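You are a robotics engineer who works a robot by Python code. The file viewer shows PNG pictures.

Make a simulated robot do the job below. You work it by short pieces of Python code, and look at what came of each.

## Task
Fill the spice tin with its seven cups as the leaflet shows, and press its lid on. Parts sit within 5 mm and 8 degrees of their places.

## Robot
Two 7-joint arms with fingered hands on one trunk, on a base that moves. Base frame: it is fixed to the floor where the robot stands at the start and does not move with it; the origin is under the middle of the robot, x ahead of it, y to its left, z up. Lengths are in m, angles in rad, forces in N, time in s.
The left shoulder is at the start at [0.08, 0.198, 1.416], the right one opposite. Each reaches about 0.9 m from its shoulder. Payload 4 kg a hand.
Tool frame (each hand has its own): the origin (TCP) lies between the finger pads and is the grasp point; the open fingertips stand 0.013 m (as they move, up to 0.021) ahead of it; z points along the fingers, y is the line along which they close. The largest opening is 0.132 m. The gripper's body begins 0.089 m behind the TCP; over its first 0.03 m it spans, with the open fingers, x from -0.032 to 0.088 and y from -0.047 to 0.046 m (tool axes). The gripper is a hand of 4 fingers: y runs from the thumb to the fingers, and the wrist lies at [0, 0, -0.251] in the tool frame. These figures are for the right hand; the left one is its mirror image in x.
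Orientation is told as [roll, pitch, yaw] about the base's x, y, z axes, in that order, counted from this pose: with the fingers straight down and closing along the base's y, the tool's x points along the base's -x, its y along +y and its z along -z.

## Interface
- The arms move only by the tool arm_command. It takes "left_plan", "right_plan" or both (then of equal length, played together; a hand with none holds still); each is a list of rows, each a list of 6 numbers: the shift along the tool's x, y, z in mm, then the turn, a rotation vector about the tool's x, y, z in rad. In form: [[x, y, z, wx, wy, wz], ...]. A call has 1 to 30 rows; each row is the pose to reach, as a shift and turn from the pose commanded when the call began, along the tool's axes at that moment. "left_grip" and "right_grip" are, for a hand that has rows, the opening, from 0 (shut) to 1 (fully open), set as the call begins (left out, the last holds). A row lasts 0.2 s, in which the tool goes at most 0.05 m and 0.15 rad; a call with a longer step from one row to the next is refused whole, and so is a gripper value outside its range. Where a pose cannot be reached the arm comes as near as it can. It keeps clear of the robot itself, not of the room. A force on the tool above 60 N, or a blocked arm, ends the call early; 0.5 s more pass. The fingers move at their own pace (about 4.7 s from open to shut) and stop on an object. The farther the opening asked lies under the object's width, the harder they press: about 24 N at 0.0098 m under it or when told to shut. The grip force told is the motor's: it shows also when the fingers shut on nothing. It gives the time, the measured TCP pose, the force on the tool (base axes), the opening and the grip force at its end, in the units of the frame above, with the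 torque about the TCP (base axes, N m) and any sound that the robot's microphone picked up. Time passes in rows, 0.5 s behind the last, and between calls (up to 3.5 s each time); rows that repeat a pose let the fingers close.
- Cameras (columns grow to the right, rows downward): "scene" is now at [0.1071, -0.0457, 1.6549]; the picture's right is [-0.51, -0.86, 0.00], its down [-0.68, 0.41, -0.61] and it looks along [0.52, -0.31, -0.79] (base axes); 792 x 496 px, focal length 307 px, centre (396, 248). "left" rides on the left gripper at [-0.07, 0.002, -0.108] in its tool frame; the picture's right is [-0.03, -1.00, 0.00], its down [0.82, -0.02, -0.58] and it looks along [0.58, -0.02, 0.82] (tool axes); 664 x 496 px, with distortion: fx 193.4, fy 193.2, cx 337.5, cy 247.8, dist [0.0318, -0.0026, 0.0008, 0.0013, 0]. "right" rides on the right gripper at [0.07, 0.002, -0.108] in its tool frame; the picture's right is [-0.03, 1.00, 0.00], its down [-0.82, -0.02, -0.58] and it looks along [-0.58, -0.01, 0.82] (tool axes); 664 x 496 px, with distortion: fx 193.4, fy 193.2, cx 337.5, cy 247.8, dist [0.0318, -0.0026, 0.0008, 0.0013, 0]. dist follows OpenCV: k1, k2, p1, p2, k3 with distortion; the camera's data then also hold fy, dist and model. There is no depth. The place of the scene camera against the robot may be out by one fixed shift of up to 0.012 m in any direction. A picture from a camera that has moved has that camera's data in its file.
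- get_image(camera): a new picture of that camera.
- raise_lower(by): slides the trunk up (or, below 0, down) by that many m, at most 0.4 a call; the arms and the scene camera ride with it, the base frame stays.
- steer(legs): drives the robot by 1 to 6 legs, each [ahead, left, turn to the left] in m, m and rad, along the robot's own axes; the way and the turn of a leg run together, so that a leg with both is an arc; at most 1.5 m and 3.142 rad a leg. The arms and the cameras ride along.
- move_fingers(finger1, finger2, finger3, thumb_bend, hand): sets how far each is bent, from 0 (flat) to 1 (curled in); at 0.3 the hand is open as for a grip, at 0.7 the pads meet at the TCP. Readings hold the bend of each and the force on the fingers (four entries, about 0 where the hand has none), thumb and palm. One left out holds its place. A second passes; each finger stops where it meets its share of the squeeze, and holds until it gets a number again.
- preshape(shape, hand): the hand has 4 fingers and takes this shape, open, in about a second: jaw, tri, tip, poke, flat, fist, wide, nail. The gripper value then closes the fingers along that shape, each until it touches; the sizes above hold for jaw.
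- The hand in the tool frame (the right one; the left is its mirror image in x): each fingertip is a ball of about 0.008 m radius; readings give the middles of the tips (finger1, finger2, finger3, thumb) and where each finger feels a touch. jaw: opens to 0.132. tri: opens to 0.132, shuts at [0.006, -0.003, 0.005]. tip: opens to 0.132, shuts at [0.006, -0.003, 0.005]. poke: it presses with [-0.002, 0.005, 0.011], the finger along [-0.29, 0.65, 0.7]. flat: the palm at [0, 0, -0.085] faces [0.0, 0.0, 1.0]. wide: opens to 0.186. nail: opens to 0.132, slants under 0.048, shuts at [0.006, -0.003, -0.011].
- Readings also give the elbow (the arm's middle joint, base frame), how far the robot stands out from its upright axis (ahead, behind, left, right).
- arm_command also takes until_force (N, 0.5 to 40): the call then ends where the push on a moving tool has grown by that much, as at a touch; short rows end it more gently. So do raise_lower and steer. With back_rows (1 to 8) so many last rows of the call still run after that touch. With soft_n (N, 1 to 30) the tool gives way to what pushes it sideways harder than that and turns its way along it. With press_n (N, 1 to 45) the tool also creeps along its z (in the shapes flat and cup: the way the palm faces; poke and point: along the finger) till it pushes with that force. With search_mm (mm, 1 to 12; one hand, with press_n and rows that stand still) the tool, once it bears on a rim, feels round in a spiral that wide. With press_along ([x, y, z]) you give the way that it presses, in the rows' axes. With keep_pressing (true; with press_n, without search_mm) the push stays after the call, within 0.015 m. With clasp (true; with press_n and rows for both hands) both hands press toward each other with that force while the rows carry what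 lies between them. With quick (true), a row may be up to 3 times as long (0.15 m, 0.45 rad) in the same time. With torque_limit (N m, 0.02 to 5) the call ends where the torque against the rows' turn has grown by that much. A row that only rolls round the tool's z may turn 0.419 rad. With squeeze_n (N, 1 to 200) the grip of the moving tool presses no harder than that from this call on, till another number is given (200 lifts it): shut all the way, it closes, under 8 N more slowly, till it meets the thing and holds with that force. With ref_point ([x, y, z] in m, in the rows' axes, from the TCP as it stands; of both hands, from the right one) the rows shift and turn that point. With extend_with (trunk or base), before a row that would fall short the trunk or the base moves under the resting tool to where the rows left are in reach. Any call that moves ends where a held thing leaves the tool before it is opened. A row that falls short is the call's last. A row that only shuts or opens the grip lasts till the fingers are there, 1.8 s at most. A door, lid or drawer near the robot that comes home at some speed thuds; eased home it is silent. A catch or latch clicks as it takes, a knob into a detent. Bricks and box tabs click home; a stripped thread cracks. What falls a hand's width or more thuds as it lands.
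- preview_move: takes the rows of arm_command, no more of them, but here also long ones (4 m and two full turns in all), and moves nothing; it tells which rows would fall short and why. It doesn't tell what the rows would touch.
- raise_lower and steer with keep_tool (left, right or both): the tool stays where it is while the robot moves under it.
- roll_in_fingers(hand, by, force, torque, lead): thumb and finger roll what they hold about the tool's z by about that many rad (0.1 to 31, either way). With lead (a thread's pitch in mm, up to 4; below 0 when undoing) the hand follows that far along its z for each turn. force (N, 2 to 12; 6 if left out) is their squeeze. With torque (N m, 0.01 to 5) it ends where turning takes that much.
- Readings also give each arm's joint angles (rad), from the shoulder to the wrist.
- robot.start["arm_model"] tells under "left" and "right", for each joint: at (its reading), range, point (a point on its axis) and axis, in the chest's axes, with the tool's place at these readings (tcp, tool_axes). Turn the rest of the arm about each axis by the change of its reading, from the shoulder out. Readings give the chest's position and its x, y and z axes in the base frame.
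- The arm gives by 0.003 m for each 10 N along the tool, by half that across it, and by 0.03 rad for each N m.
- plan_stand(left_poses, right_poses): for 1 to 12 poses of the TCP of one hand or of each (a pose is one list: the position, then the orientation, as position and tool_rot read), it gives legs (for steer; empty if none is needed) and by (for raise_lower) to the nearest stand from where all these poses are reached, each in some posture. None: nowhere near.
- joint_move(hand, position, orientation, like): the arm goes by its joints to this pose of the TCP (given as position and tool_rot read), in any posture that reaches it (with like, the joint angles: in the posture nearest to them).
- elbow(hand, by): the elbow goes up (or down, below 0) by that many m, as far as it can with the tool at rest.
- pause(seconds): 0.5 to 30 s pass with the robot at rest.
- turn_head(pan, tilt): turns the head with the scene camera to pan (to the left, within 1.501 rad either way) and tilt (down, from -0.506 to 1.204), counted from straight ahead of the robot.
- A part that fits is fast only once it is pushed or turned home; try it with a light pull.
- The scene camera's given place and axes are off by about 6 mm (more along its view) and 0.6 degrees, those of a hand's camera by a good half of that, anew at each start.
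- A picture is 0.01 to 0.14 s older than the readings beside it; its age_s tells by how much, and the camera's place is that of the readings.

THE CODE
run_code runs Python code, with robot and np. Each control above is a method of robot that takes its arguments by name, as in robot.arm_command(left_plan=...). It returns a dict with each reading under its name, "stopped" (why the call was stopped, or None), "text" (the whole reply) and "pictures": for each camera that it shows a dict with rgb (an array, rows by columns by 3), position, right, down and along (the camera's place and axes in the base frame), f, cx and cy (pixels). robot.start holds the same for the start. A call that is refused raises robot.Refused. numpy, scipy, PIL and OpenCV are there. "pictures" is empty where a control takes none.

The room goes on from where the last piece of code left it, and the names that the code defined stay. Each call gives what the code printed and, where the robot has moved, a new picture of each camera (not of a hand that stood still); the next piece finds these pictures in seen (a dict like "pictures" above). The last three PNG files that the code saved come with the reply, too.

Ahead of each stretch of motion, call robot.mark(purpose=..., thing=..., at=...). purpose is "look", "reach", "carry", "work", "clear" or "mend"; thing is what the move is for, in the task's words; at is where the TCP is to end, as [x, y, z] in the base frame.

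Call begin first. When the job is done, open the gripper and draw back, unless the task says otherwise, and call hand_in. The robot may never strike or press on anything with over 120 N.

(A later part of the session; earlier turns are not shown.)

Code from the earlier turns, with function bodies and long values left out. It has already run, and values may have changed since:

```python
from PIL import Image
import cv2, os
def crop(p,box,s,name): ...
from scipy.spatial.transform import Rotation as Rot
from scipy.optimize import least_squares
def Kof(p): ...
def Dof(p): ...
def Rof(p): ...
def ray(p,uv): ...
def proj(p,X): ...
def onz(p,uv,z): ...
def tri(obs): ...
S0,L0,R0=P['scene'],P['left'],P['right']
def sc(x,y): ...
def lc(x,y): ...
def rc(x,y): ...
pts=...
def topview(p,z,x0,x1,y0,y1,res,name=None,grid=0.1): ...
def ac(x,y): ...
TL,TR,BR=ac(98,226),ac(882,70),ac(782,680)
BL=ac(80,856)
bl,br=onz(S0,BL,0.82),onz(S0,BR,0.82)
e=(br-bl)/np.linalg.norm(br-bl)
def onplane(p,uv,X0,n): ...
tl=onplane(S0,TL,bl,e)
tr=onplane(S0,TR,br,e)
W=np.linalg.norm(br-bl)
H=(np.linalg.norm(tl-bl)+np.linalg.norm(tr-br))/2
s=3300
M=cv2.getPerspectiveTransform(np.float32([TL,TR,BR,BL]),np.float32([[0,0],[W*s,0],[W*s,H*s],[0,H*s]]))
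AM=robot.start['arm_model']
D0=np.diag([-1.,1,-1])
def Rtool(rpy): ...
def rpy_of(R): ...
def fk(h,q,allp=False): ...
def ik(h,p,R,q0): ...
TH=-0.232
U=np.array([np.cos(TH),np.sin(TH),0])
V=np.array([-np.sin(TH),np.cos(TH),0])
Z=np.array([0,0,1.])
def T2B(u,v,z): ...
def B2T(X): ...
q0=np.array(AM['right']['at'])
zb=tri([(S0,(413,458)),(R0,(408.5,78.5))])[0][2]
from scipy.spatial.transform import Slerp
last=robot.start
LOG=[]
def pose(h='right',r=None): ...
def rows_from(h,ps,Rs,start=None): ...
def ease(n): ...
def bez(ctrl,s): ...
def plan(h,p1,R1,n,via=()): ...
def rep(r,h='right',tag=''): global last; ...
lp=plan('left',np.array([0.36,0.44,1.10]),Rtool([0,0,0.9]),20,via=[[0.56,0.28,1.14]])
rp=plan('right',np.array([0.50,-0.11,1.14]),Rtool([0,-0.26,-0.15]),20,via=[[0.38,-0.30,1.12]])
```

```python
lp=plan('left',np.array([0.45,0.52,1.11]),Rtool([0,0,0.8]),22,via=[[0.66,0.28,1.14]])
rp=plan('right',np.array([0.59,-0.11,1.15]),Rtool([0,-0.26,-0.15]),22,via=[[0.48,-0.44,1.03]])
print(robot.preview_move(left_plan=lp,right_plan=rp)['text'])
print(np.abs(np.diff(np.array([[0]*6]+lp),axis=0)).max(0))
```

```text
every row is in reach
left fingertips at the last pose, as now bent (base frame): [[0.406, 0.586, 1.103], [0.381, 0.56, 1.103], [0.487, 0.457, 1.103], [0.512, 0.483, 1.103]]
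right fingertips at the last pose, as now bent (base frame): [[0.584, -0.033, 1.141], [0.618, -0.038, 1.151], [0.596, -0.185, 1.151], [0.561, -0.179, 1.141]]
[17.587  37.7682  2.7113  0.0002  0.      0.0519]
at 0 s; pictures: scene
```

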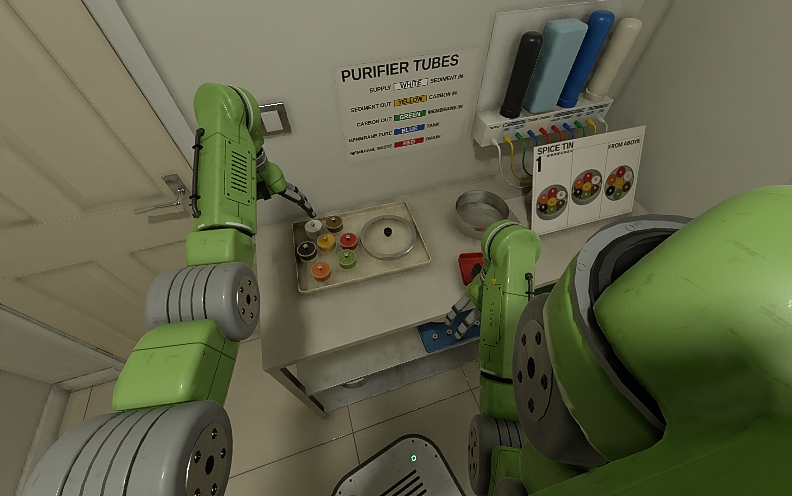

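```python
robot.mark(purpose="reach",thing="yellow cup",at=[0.78,-0.155,0.88])
r=rep(robot.preshape(shape='tip',hand='right'),tag='tip')
lp=plan('left',np.array([0.45,0.52,1.11]),Rtool([0,0,0.8]),22,via=[[0.66,0.28,1.14]])
rp=plan('right',np.array([0.59,-0.11,1.15]),Rtool([0,-0.26,-0.15]),22,via=[[0.48,-0.44,1.03]])
r=rep(robot.arm_command(left_plan=lp,right_plan=rp,right_grip=0.28),tag='out')
print(r['text'])
```

```text
tip t 0.9 stopped None
   position [0.2864, -0.3613, 0.9864]
   tool_rot [0.002, 0.001, 0.001]
   contact_force [-0.7, -0.7, 0.1]
   width 0.1317
   grasp_force 0.0
   finger forces [0.1, 0.0, 0.0, 0.0, 0.0, 0.1]
   fingertips [[0.0189, 0.0739, 0.0054], [-0.0182, 0.0736, 0.0044], [-0.0174, -0.0737, 0.0047], [0.0177, -0.075, 0.0046]]
   joint angles [0.675, -0.721, 0.998, 1.747, 1.963, 2.735, -0.283]
out t 6.5 stopped None
   position [0.5864, -0.1083, 1.1503]
   tool_rot [-0.007, -0.264, -0.149]
   contact_force [-0.6, -0.4, 0.5]
   width 0.038
   grasp_force 0.0
   finger forces [0.0, 0.1, 0.0, 0.1, 0.1, 0.0]
   fingertips [[0.0187, 0.0265, 0.0047], [-0.018, 0.0255, 0.0045], [-0.0182, -0.0257, 0.0056], [0.018, -0.0267, 0.0062]]
   joint angles [-0.223, 0.202, 0.923, 1.189, 1.716, 2.88, 0.565]
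clock: 6.5
left_position: [0.4456, 0.5227, 1.107]
left_tool_rot: [-0.006, 0.003, 0.797]
left_contact_force: [0.4, -0.1, 1.0]
left_torque: [-0.01, 0.0, -0.01]
left_width: 0.132
left_grasp_force: 0.1
left_shape: jaw
left_bend: [0.3, 0.3, 0.3, 0.3]
left_finger forces: [0.0, 0.0, 0.0, 0.0, 0.0, 0.0]
left_fingertips: [[-0.0186, 0.074, 0.005], [0.0185, 0.0742, 0.0043], [0.0179, -0.074, 0.0058], [-0.0186, -0.0738, 0.0051]]
left_joint angles: [0.73, 0.166, 1.197, 0.682, 1.904, 2.805, -2.744]
left_elbow: [0.2302, 0.329, 1.2538]
right_position: [0.5864, -0.1083, 1.1503]
right_tool_rot: [-0.007, -0.264, -0.149]
right_contact_force: [-0.6, -0.4, 0.5]
right_torque: [0.0, -0.01, -0.01]
right_width: 0.038
right_grasp_force: 0.0
right_shape: tip
right_bend: [0.59, 0.59, 0.59, 0.58]
right_finger forces: [0.0, 0.1, 0.0, 0.1, 0.1, 0.0]
right_fingertips: [[0.0187, 0.0265, 0.0047], [-0.018, 0.0255, 0.0045], [-0.0182, -0.0257, 0.0056], [0.018, -0.0267, 0.0062]]
right_joint angles: [-0.223, 0.202, 0.923, 1.189, 1.716, 2.88, 0.565]
right_elbow: [0.276, -0.1525, 1.2155]
left joints allow a turn about the tool's z of: [0.524, -5.76]
right joints allow a turn about the tool's z of: [2.269, -4.014]
trunk travel left (down, up): [-0.825, 0.015]
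robot x, y, heading: [0.0015, 0.0027, 0.004]
stands out: [0.62, 0.275, 0.6, 0.277]
chest position: [0.0035, 0.0021, 1.4182]
chest axes: [[1.0, 0.0, -0.0022], [0.0, 1.0, -0.0012], [0.0022, 0.0012, 1.0]]
head pan, tilt: [-0.541, 0.915]
at 6 s; pictures: scene, right, left
```

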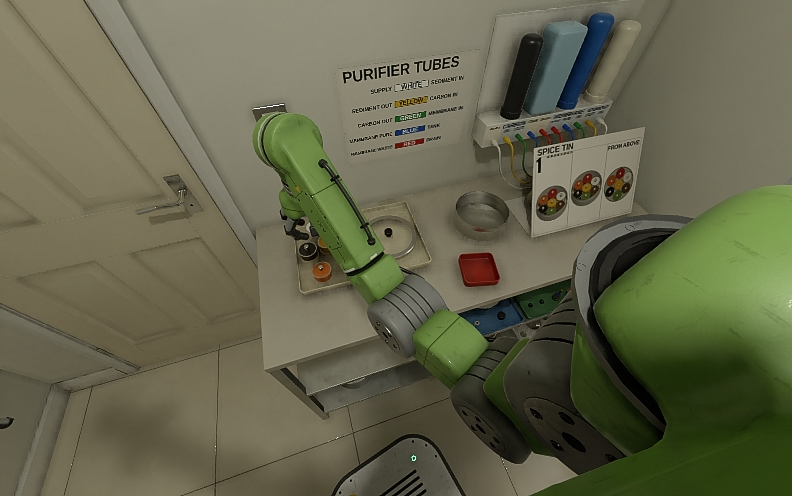

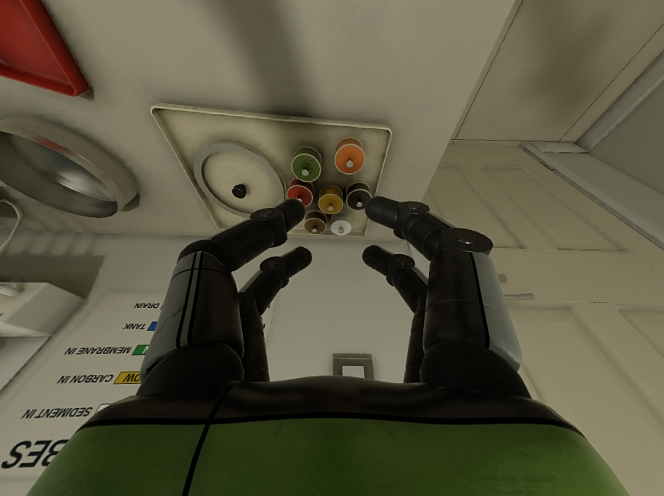

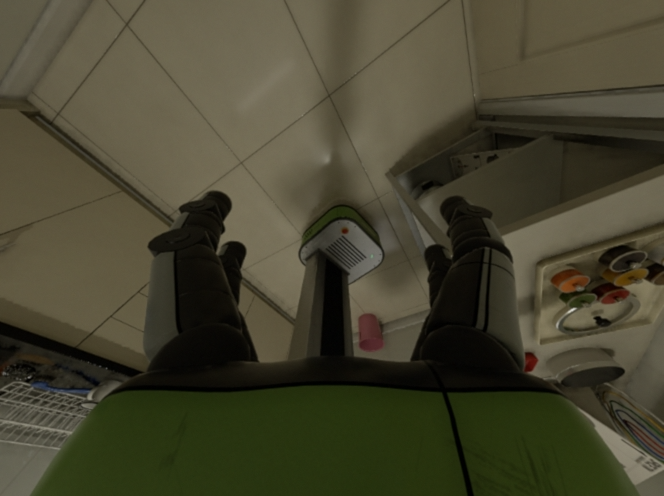

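```python
S1,R1,L1=seen['scene'],seen['right'],seen['left']; rd1=last
def gam(im,g=0.6): return (255*(im/255.)**g).astype(np.uint8)
crop(gam(R1['rgb'],.7),(170,120,430,300),5,'a.png')
crop(R1,(0,90,170,240),7,'b.png')
crop(S1,(440,175,530,255),12,'c.png')
def toolcam(p,r):
    pt,Rt=pose('right',r); q=dict(p); q['position']=Rt.T@(p['position']-pt)
    for k in('right','down','along'): q[k]=Rt.T@p[k]
    return q
TC=toolcam(R1,rd1); print(TC['position'],TC['right'],TC['down'],TC['along'])
print(proj(TC,rd1['right_fingertips']))
for uv in [(293,210),(268,228),(205,258),(190,380),(378,209),(405,222),(455,255)]: print(uv,onplane(TC,uv,np.array([0.018,0,0]),np.array([1.,0,0])))
```

```text
[ 0.0689  0.0023 -0.1084] [-0.0264  0.9997 -0.0013] [-0.8168 -0.0224 -0.5765] [-0.5764 -0.0142  0.817 ]
[[378.1933 208.2464]
 [372.0785 255.1768]
 [302.7145 255.9896]
 [293.861  210.4599]]
(293, 210) [ 0.018  -0.0274  0.0069]
(268, 228) [ 0.018  -0.0367 -0.016 ]
(205, 258) [ 0.018  -0.0564 -0.0416]
(190, 380) [ 0.018  -0.0334 -0.0882]
(378, 209) [0.018  0.0265 0.0051]
(405, 222) [ 0.018   0.0382 -0.013 ]
(455, 255) [ 0.018   0.0501 -0.0433]
at 6 s; pictures: a.png, b.png, c.png
```

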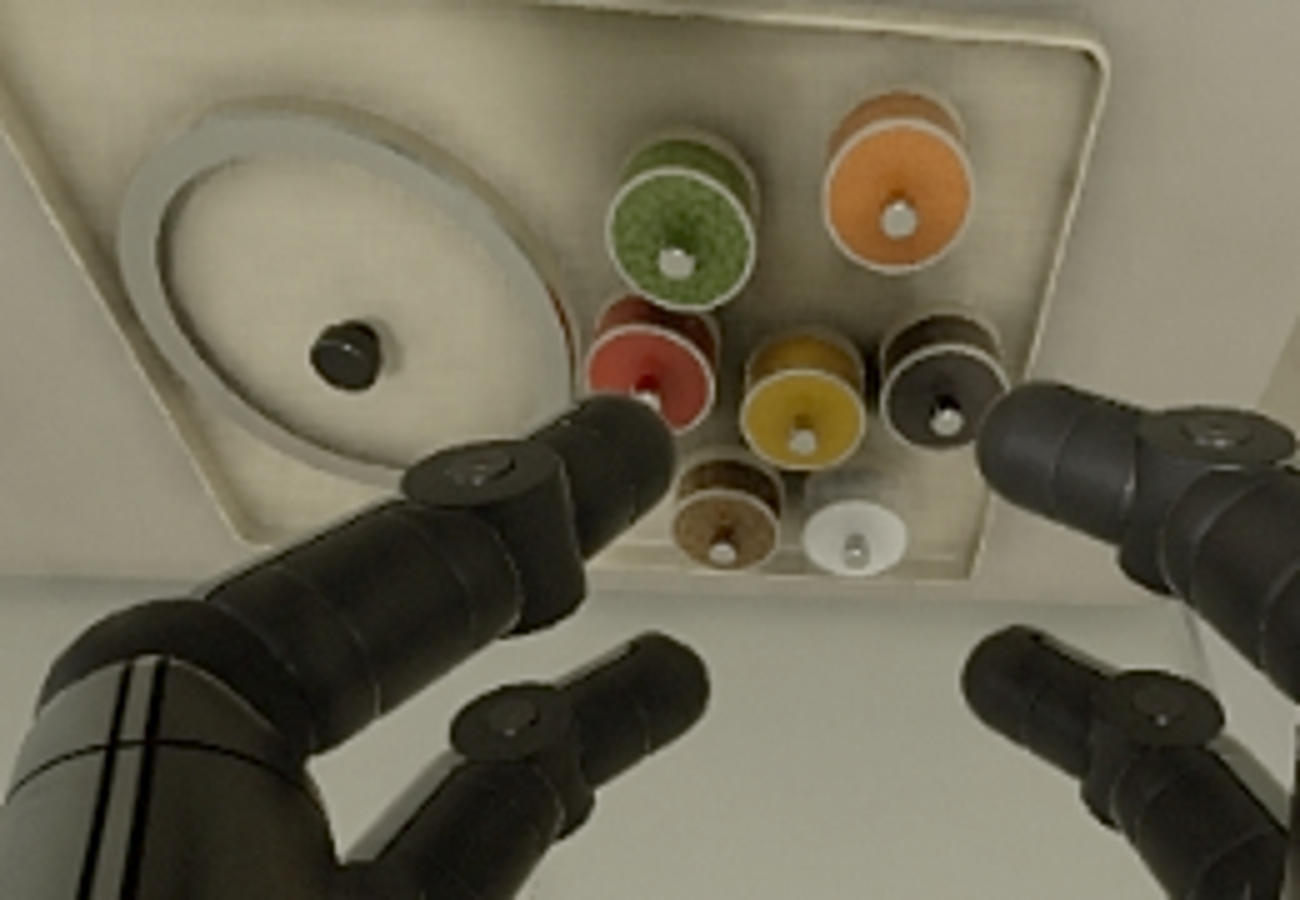

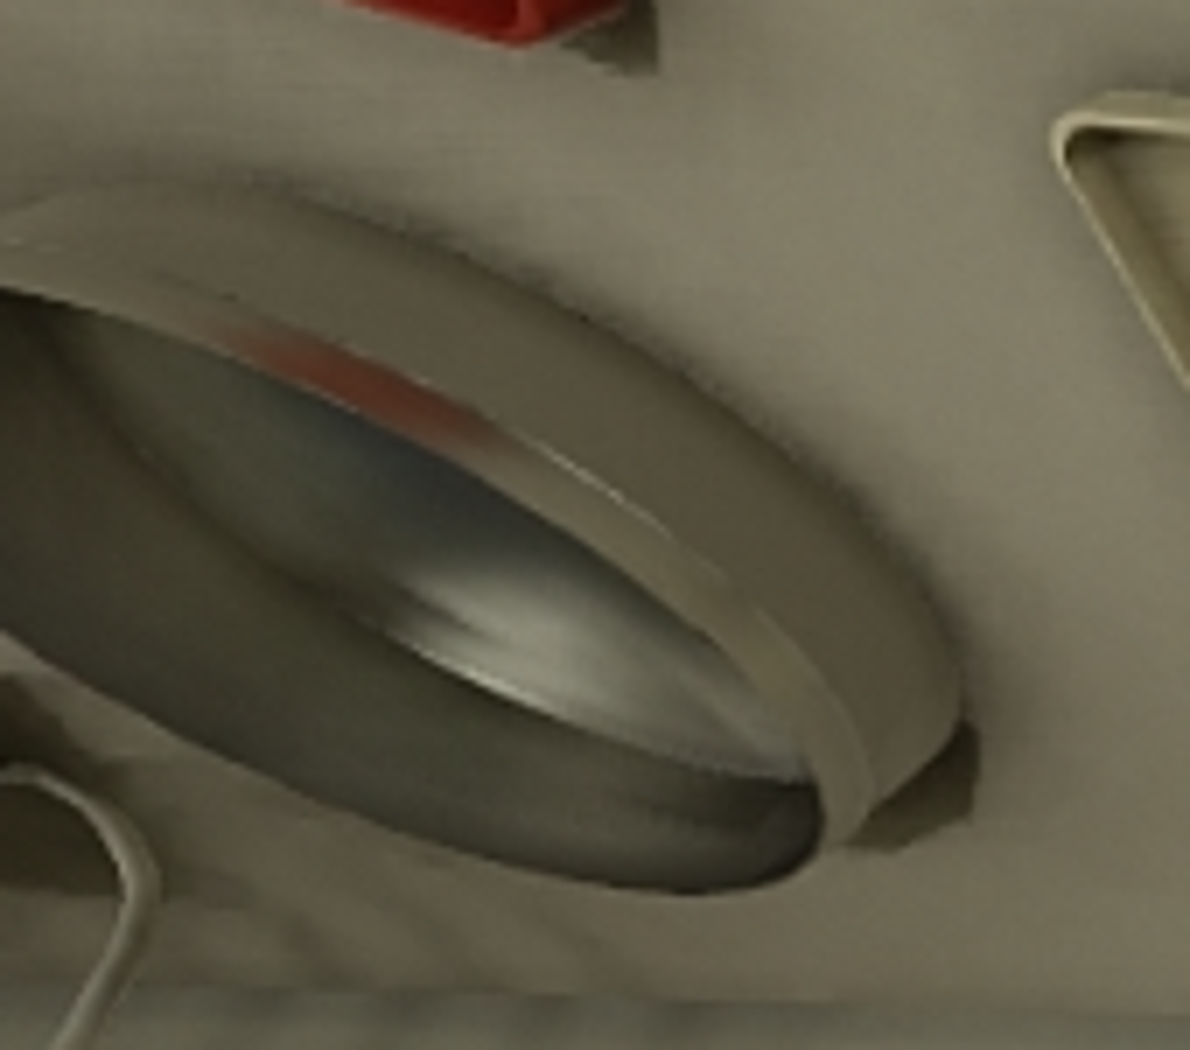

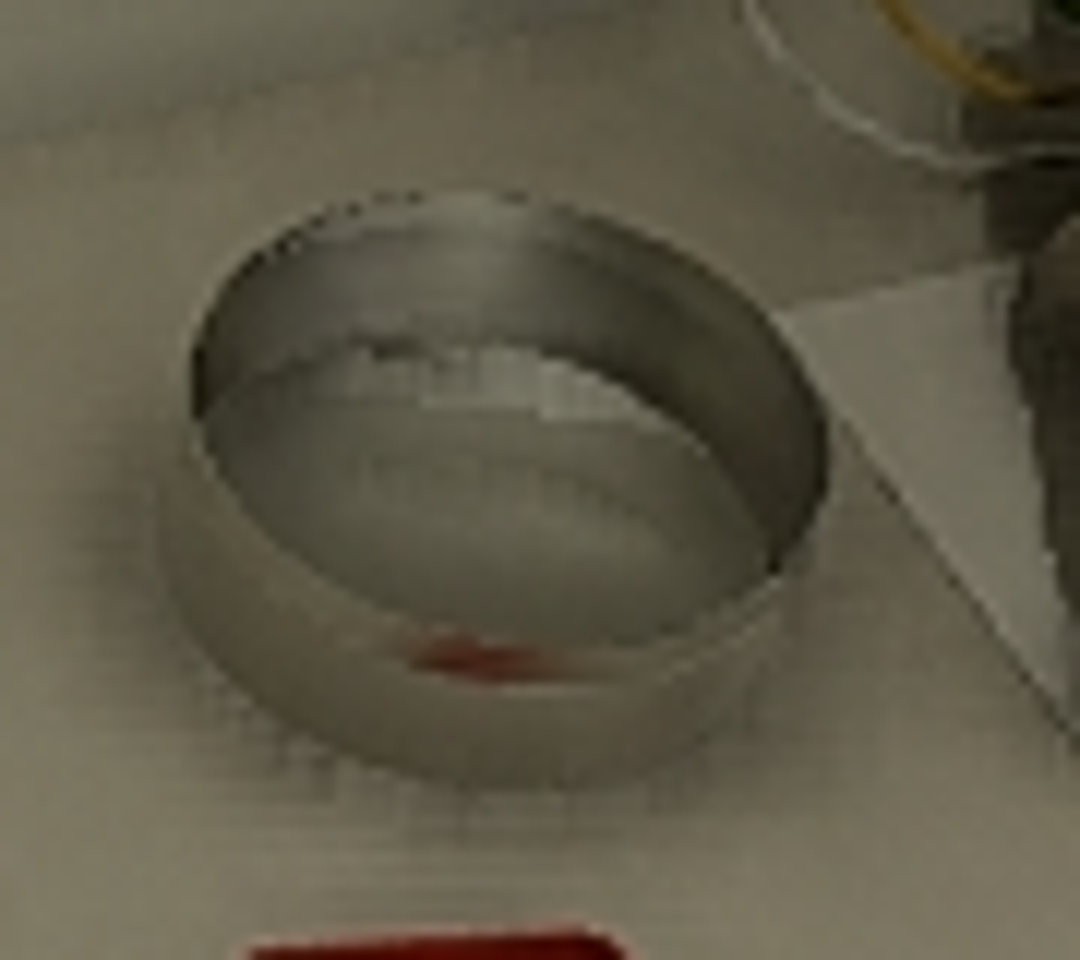

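```python
def cp(box,s): return lambda pts:[(box[0]+(x+.5)/s-.5,box[1]+(y+.5)/s-.5) for x,y in pts]
def cres(p,uvs,c,z,r):
    return np.array([np.linalg.norm(onz(p,uv,z)[:2]-c)-r for uv in uvs])*1000
fb=cp((0,90),7); fa=cp((170,120),5); fc=cp((440,175),12)
rimR=fb([(0,287),(200,345),(400,435),(600,555),(750,680),(820,800),(790,875),(690,895),(500,865),(300,795),(100,692),(0,633)])
botR=fb([(300,208),(500,278),(700,395),(850,525),(940,640),(960,710)])
florR=fb([(150,450),(300,585),(450,675),(600,735),(780,778)])
ZT=0.818
f=lambda x:np.r_[cres(R1,rimR,x[:2],x[2],x[3]),cres(R1,botR,x[:2],ZT,x[4]),cres(R1,florR,x[:2],ZT+.002,x[4]-.0015)]
r=least_squares(f,[0.61,-0.69,0.88,0.09,0.095]); print('tin R',r.x,B2T(r.x[:3]),r.fun.round(1))
rimS=fc([(192,385),(230,295),(330,215),(470,190),(620,220),(760,310),(828,450),(780,570),(600,645),(400,615),(260,515)])
botS=fc([(160,540),(250,675),(400,765),(560,790),(700,745)])
floS=fc([(260,375),(360,345),(500,345),(650,410),(740,500)])
f=lambda x:np.r_[cres(S1,rimS,x[:2],x[2],x[3]),cres(S1,botS,x[:2],ZT,x[4]),cres(S1,floS,x[:2],ZT+.002,x[4]-.0015)]
r=least_squares(f,[0.61,-0.69,0.88,0.09,0.095]); print('tin S',r.x,B2T(r.x[:3]),r.fun.round(1))
kn1=dict(zip(['green','orange','yellow','black','brown','white','lid'],fa([(676,263),(899,220),(803,441),(946,423),(722,552),(855,553),(340,367)])))
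for k in ['green','orange','yellow','black','lid']: print(k,*tri([(R1,kn1[k]),(L0,lc(*pts[k][1]))]))
rimO=fa([(823,195),(845,138),(897,117),(950,138),(973,190),(950,250),(895,273),(843,250)])
botO=fa([(838,120),(865,95),(900,86),(935,95),(960,120)])
f=lambda x:np.r_[cres(R1,rimO,x[:2],x[2],x[3]),cres(R1,botO,x[:2],ZT+.003,x[3]),(onz(R1,kn1['orange'],x[4])[:2]-x[:2])*1000]
r=least_squares(f,[0.68,-0.1,0.86,0.03,0.88]); print('orange',r.x,r.fun.round(1))
```

```text
tin R [ 0.6159 -0.6847  0.8794  0.0926  0.0926] [ 0.7569 -0.5248  0.8794] [ 0.2  0.4  0.   0.1  0.4 -1.1 -0.5 -0.1  0.4  0.6 -1.   0.5 -0.8  0.9  0.6 -1.3  0.2  1.3 -2.8  1.4  2.5 -0.6 -1.4]
tin S [ 0.6128 -0.7039  0.881   0.0927  0.093 ] [ 0.7582 -0.5441  0.881 ] [ 1.4 -1.8  0.3  1.7  0.8 -1.1 -1.6 -0.8  1.   1.4 -1.3  1.4 -4.1 -1.5  2.3  2.8  1.2 -0.5  0.7 -1.3 -1. ]
green [ 0.681  -0.1887  0.8709] [2.2, 2.2]
orange [ 0.6792 -0.0989  0.8716] [1.7, 1.7]
yellow [ 0.7782 -0.1576  0.8703] [1.5, 1.5]
black [ 0.7787 -0.0896  0.8716] [1.8, 1.8]
lid [ 0.7132 -0.361   0.8512] [3.1, 3.1]
orange [ 0.6823 -0.1005  0.8501  0.0309  0.8664] [-0.7  1.1  0.4 -0.7 -0.8  0.4  0.6 -0.4 -0.6 -0.1  0.1  0.3  0.4 -0.  -0.2]
at 6 s; pictures: none, as the robot has not moved
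```

```python
sh=np.array(AM['right']['point'][1])
for dz in (0.33,0.36,0.39,0.42,0.45,0.48,0.51,0.54):
    ok=[]
    q=np.array([0,0.5,0.4,1.0,2.2,2.4,0.8])
    for rr in np.arange(0.36,0.65,0.01):
        qq,ep,er=ik('right',sh+[rr,0,-dz],Rtool([0,0,0]),q)
        if ep<3e-4 and er<2e-3: ok.append(round(rr,2))
    print(dz,ok[0],ok[-1],len(ok))
for uv in [(25,112),(170,222),(0,320),(120,372)]: print(uv,B2T(onz(L1,uv,0)))
print('bin',B2T(onz(L1,(368,318),0)))
for k in kn1: print(k,B2T(onz(R1,kn1[k],0.869)))
```

```text
0.33 0.37 0.64 28
0.36 0.36 0.63 28
0.39 0.36 0.63 28
0.42 0.36 0.62 27
0.45 0.36 0.61 26
0.48 0.36 0.6 25
0.51 0.36 0.59 24
0.54 0.36 0.57 22
(25, 112) [-1.0002  1.3924  0.    ]
(170, 222) [-0.9674  0.6818  0.    ]
(0, 320) [-3.2825  0.7856  0.    ]
(120, 372) [-3.5284 -0.4005  0.    ]
bin [-0.2405 -1.0133  0.    ]
green [ 0.7085 -0.0294  0.869 ]
orange [0.6859 0.0586 0.869 ]
yellow [0.7955 0.0242 0.869 ]
black [0.7814 0.0907 0.869 ]
brown [ 0.8726 -0.0171  0.869 ]
white [0.8694 0.0541 0.869 ]
lid [ 0.7665 -0.1807  0.869 ]
at 6 s; pictures: none, as the robot has not moved
```

```python
robot.mark(purpose="reach",thing="yellow cup",at=[0.765,-0.157,0.87])
r=rep(robot.steer(legs=[[0.0775,-0.139,0.426]]),tag='steer'); print(r['robot x, y, heading'],B2T(r['robot x, y, heading'][:2]+[0] if isinstance(r['robot x, y, heading'],list) else np.r_[r['robot x, y, heading'][:2],0]),list(r['pictures']))
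rd2=r
R2=r['pictures'].get('right') or robot.get_image(camera='right')['pictures']['right']
r=rep(robot.raise_lower(by=-0.11),tag='lower'); print(r['chest position'],list(r['pictures']))
rd3=r
Image.fromarray(R2['rgb']).save('a.png')
```

```text
steer t 8.7 stopped None
   position [0.6828, 0.0304, 1.1505]
   tool_rot [-0.005, -0.262, 0.281]
   contact_force [0.3, 0.2, 0.1]
   width 0.038
   grasp_force 0.0
   finger forces [0.0, 0.0, 0.0, 0.1, 0.0, 0.0]
   fingertips [[0.0187, 0.0265, 0.0047], [-0.018, 0.0255, 0.0045], [-0.0182, -0.0257, 0.0056], [0.018, -0.0267, 0.0062]]
   joint angles [-0.222, 0.204, 0.923, 1.187, 1.716, 2.88, 0.564]
[0.1028, -0.1161, 0.434] [ 0.1267 -0.0894  0.    ] []
lower t 10.8 stopped None
   position [0.6812, 0.0305, 1.0404]
   tool_rot [-0.005, -0.262, 0.283]
   contact_force [0.6, -0.5, -0.2]
   width 0.038
   grasp_force 0.1
   finger forces [0.1, 0.0, 0.1, 0.0, 0.0, 0.0]
   fingertips [[0.0187, 0.0265, 0.0047], [-0.018, 0.0255, 0.0045], [-0.0182, -0.0257, 0.0056], [0.018, -0.0267, 0.0062]]
   joint angles [-0.222, 0.213, 0.892, 1.211, 1.712, 2.883, 0.56]
[0.1062, -0.1156, 1.3128] []
at 11 s; pictures: scene, right, left, a.png
```

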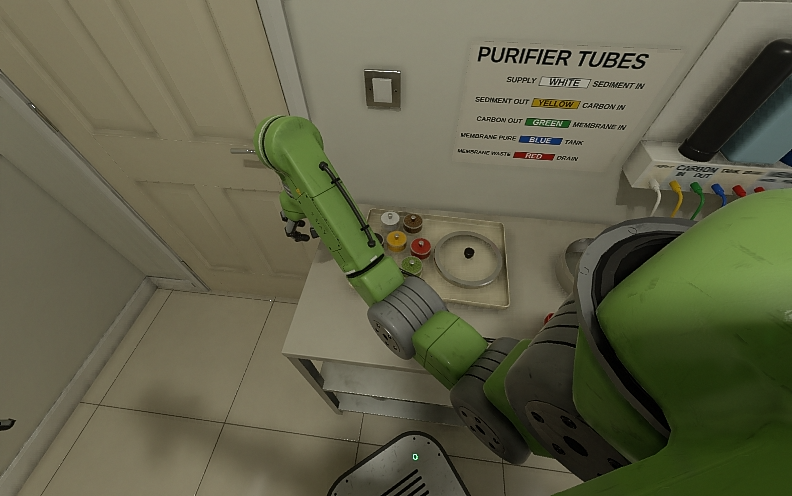

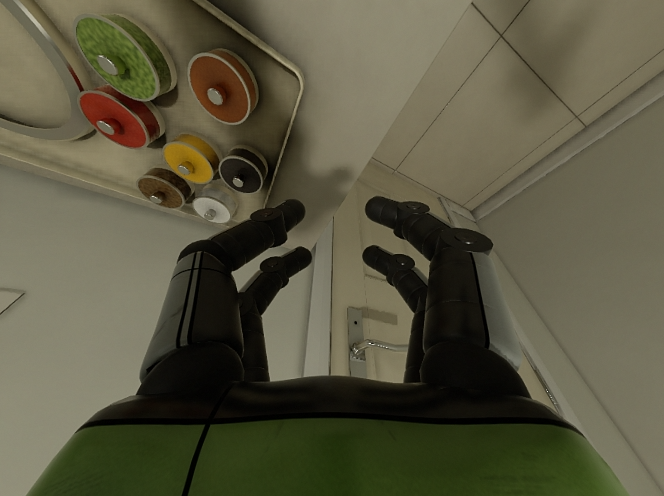

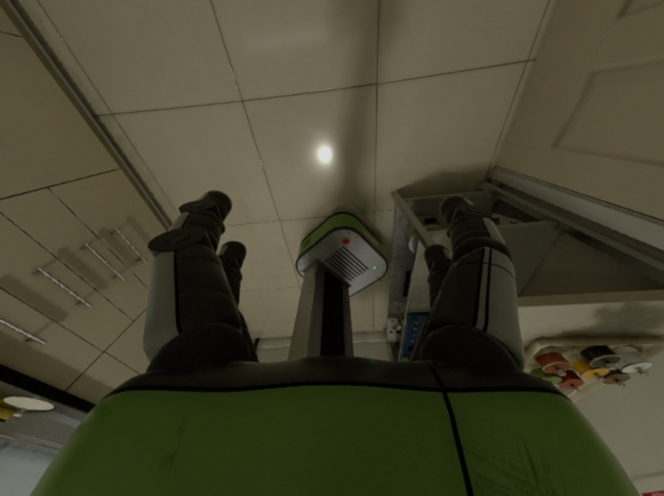

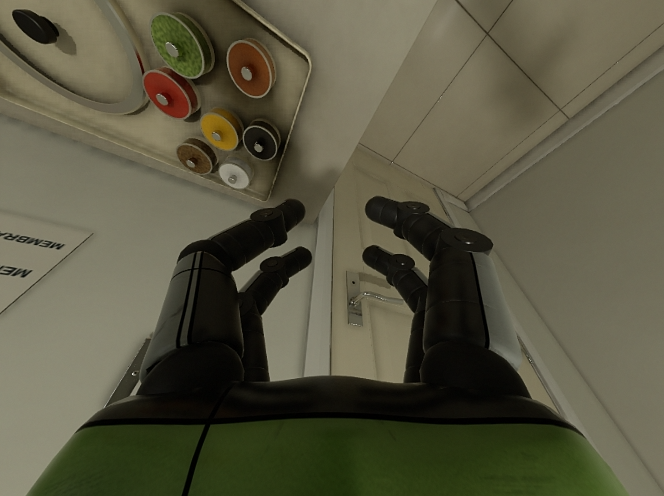

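```python
R3=seen['right'];S3=seen['scene']
crop(R3,(60,0,290,235),5,'a.png'); crop(R2,(130,0,300,200),6,'b.png')
for p,r in ((R0,robot.start),(R1,rd1),(R2,rd2),(R3,rd3)):
    t=toolcam(p,r); print(t['position'],t['along'],t['right'])
```

```text
[ 0.0703  0.0017 -0.1099] [-0.5768 -0.0156  0.8167] [-0.0271  0.9997  0.    ]
[ 0.0689  0.0023 -0.1084] [-0.5764 -0.0142  0.817 ] [-0.0264  0.9997 -0.0013]
[ 0.0685  0.0005 -0.1074] [-0.5778 -0.0112  0.8162] [-0.0227  0.9998 -0.0023]
[ 0.0699  0.0018 -0.1087] [-0.5781 -0.0145  0.8158] [-0.0246  0.9997  0.0004]
at 11 s; pictures: a.png, b.png
```

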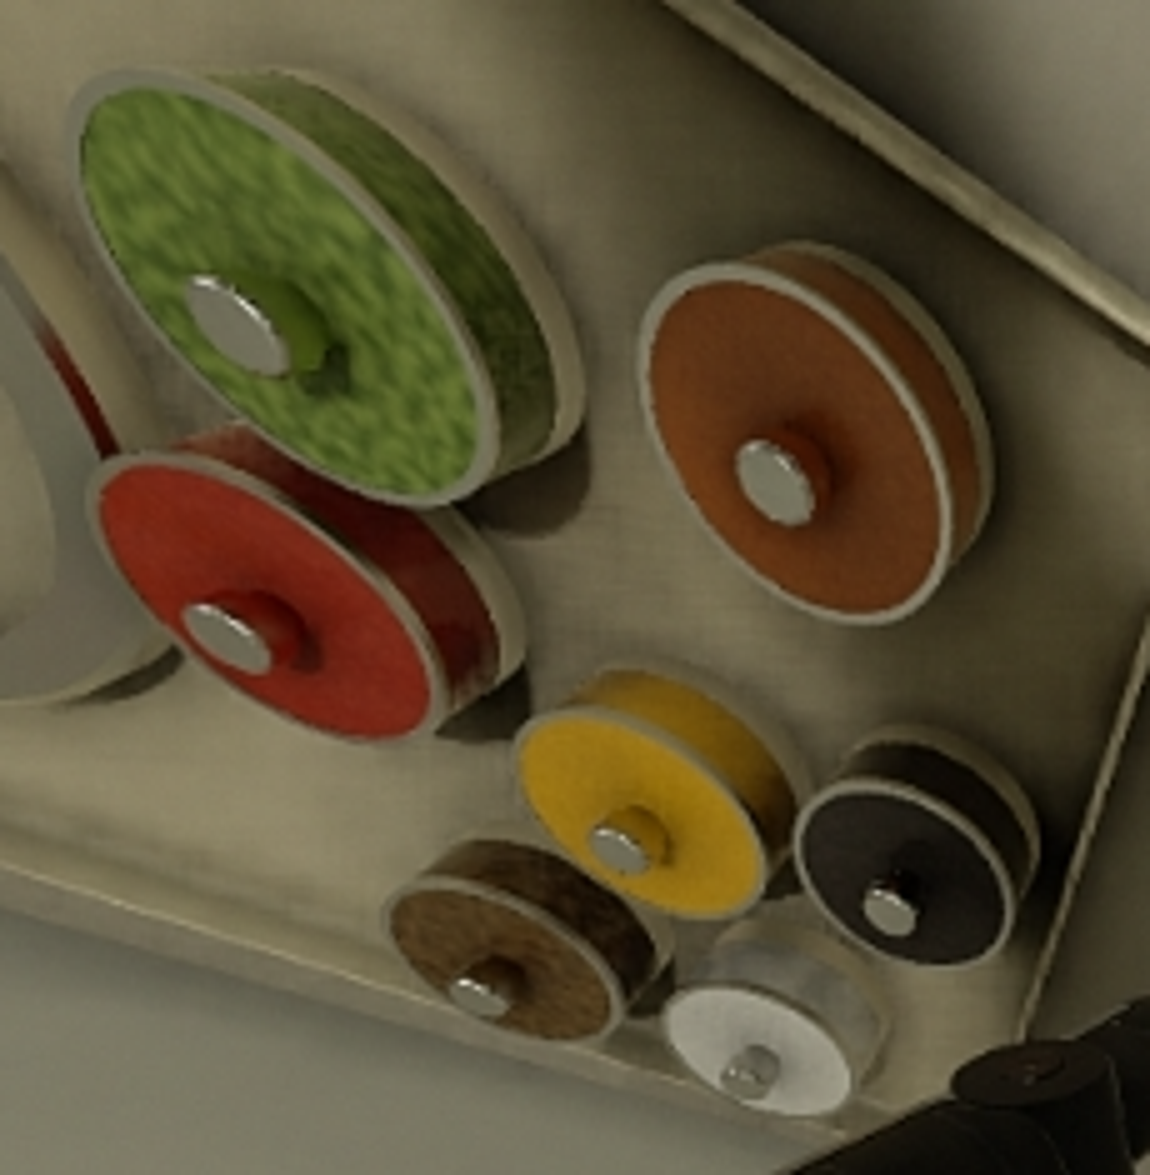

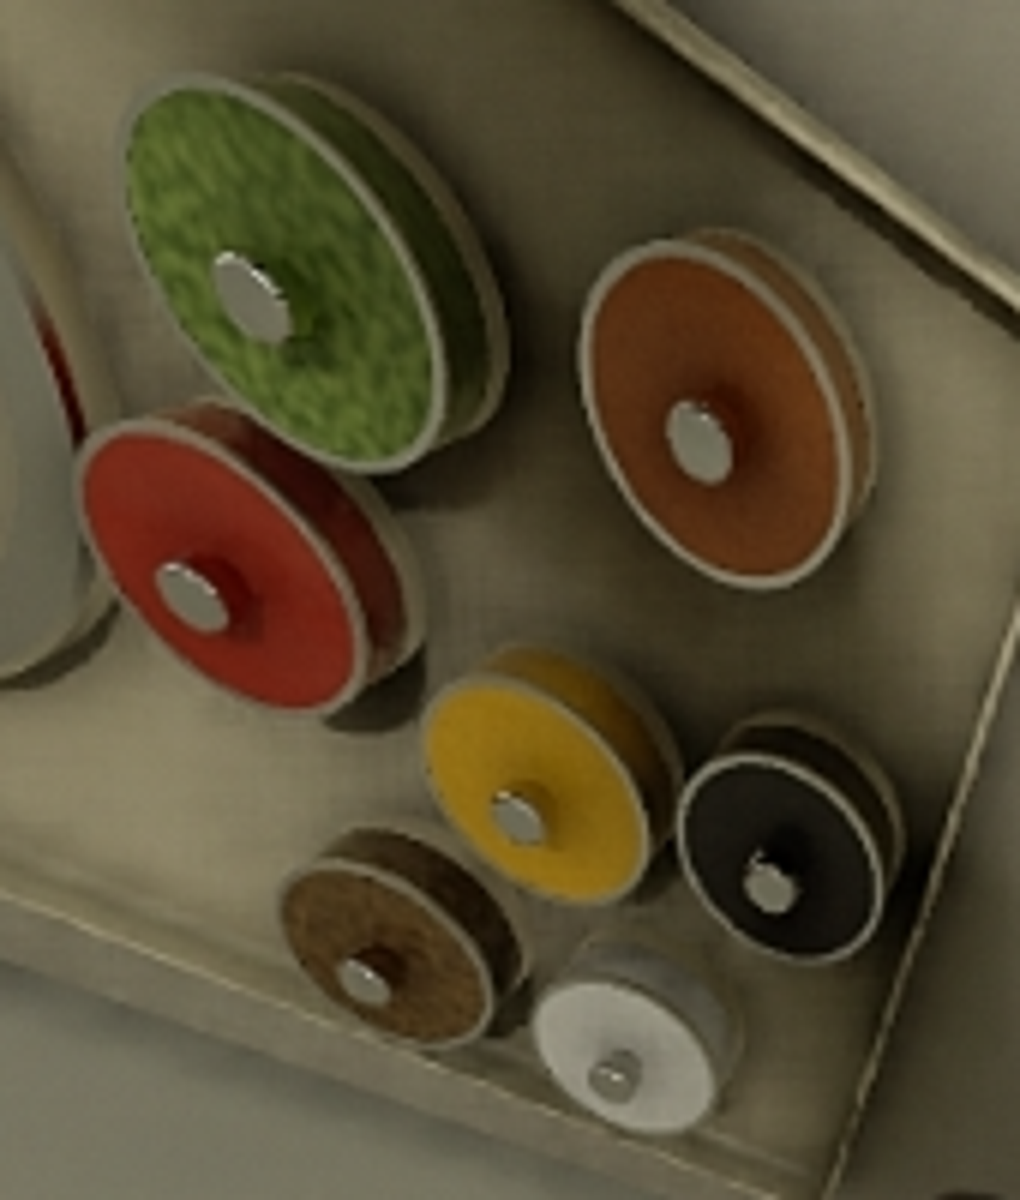

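```python
names=['green','orange','red','yellow','black','brown','white']
f3=cp((60,0),5); f2=cp((130,0),6)
kn3=dict(zip(names,f3([(238,327),(776,482),(229,638),(620,850),(891,908),(479,997),(745,1080)])))
kn2=dict(zip(names,f2([(252,298),(700,442),(193,598),(519,817),(771,884),(364,981),(613,1080)])))
KN={}
for k in names:
    ob=[(R3,kn3[k]),(R2,kn2[k])]+([(R1,kn1[k])] if k in kn1 else [])
    X,e=tri(ob); KN[k]=X; print(k,X,e)
rimO=f3([(638,360),(680,275),(760,265),(860,335),(935,460),(950,560),(880,626),(780,598),(685,495)])
botO=f3([(810,240),(900,287),(965,375),(995,470),(985,530)])
knO=f3([(735,462),(760,437),(797,457),(817,505),(797,526),(757,508)])
knB=f3([(790,427),(820,447),(833,485)])
rimG=f3([(70,130),(130,68),(250,98),(380,205),(470,330),(498,440),(430,505),(300,455),(160,325)])
botG=f3([(300,70),(420,135),(520,245),(583,370),(570,440)])
knG=f3([(188,295),(205,276),(250,298),(288,355),(270,377),(222,352)])
for nm,rim,bot,kk in (('orange',rimO,botO,knO),('green',rimG,botG,knG)):
    zk=KN[nm][2]
    f=lambda x:np.r_[cres(R3,rim,x[:2],x[2],x[3]),cres(R3,bot,x[:2],x[4],x[3]),cres(R3,kk,x[:2],zk,x[5])]
    r=least_squares(f,[*KN[nm][:2],0.856,0.03,0.82,0.006]); print(nm,r.x,r.fun.round(1))
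```

```text
green [ 0.679  -0.1895  0.8772] [1.2, 1.4, 0.5]
orange [ 0.6773 -0.1008  0.8767] [1.2, 1.3, 0.4]
red [ 0.7416 -0.224   0.8769] [1.3, 1.3]
yellow [ 0.7742 -0.1582  0.8769] [0.9, 1.0, 0.5]
black [ 0.7747 -0.0915  0.8765] [1.4, 0.9, 0.6]
brown [ 0.839  -0.2151  0.8762] [0.8, 0.9, 0.5]
white [ 0.8561 -0.147   0.8739] [1.2, 1.4, 1.7]
orange [ 0.6764 -0.101   0.8626  0.0297  0.8263  0.0074] [-0.   0.1  0.7 -0.4 -1.2  0.4  0.4  0.2 -1.   0.2 -0.1 -0.5  0.5  0.6  0.3  0.1  0.2 -0.2 -0.4  0.1]
green [ 0.6784 -0.1901  0.8598  0.0299  0.8282  0.0067] [ 0.5 -0.1  0.4  0.  -0.  -0.4 -0.  -0.1 -0.2 -0.3 -0.6 -0.5  1.2  0.2 -0.1  0.1  0.3 -0.3 -0.2  0.2]
at 11 s; pictures: none, as the robot has not moved
```

```python
FAR=np.array([-0.018,0,0.005]); NEAR=np.array([0.018,0,0.005])
def Ry(psi): return Rtool([0,0,TH+np.radians(psi)])
def go(p1,R1_,n,via=(),tag='',check=True,**kw):
    rp=plan('right',np.array(p1,float),R1_,n,via)
    if check:
        t=robot.preview_move(right_plan=rp)['text']
        if 'every row is in reach' not in t: print(t); raise RuntimeError('short')
    r=rep(robot.arm_command(right_plan=rp,**kw),tag=tag)
    p,R=pose(); print('   err mm',((p-p1)*1000).round(1),'rot',Rot.from_matrix(R@R1_.T).as_rotvec().round(4),'chest z',r['chest position'][2])
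    return r
Rg=Ry(55)
pt=KN['orange']+[0,0,0.03]-Rg@FAR
robot.mark(purpose="reach",thing="orange cup",at=list(map(float,pt-[0,0,0.035])))
r=go(pt,Rg,9,via=[pt+[0,0.02,0.07]],tag='hover orange',right_grip=0.23)
print(r['stands out'],list(r['pictures']))
```

```text
hover orange t 13.0 stopped None
   position [0.6643, -0.114, 0.9109]
   tool_rot [-0.002, -0.005, 0.725]
   contact_force [-0.3, -0.5, 0.3]
   width 0.0312
   grasp_force 0.2
   finger forces [0.0, 0.0, 0.0, 0.1, 0.0, 0.0]
   fingertips [[0.018, 0.0216, 0.0048], [-0.0175, 0.0216, 0.0052], [-0.0182, -0.0224, 0.0057], [0.0183, -0.0228, 0.0061]]
   joint angles [0.086, -0.082, 0.944, 1.161, 1.99, 2.707, 0.04]
   err mm [ 0.5 -1.2 -0.8] rot [ 0.0018 -0.0051 -0.0029] chest z 1.3128
[0.565, 0.275, 0.599, 0.302] []
at 13 s; pictures: scene, right
```

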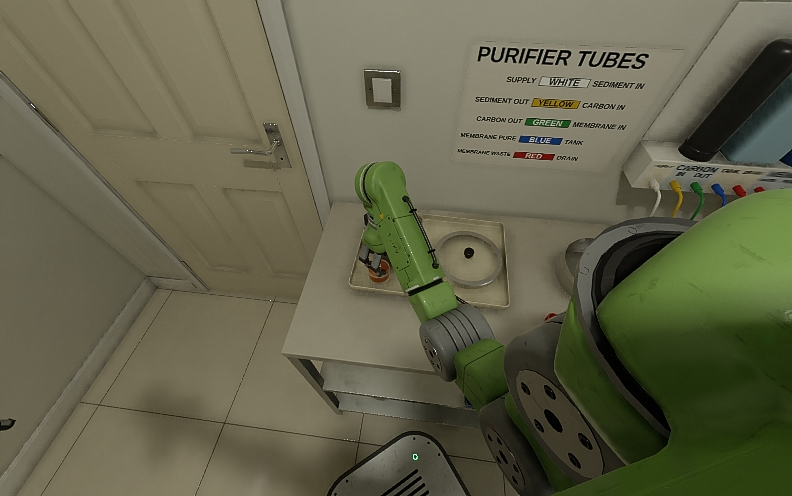

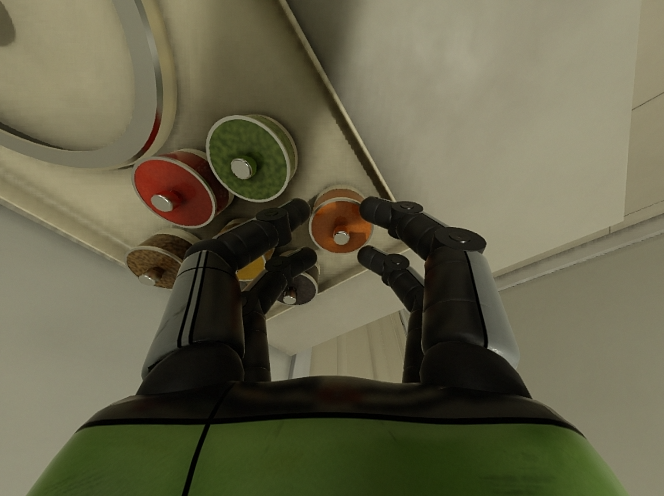

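```python
R4=seen['right'];rd4=last
crop(gam(R4['rgb'],.7),(270,170,430,310),8,'a.png'); crop(R4,(115,100,315,300),6,'b.png')
for k in names: print(k,proj(R4,KN[k]))
t=toolcam(R4,rd4); print(t['position'],t['along'],t['right'])
```

```text
green [[244.7977 168.4897]]
orange [[341.6533 235.6415]]
red [[166.8651 202.2582]]
yellow [[233.2536 267.5495]]
black [[291.0842 296.427 ]]
brown [[151.5604 277.0044]]
white [[215.0027 309.8137]]
[ 0.0716 -0.0003 -0.1108] [-0.5789 -0.0134  0.8153] [-0.0241  0.9997 -0.0007]
at 13 s; pictures: a.png, b.png
```

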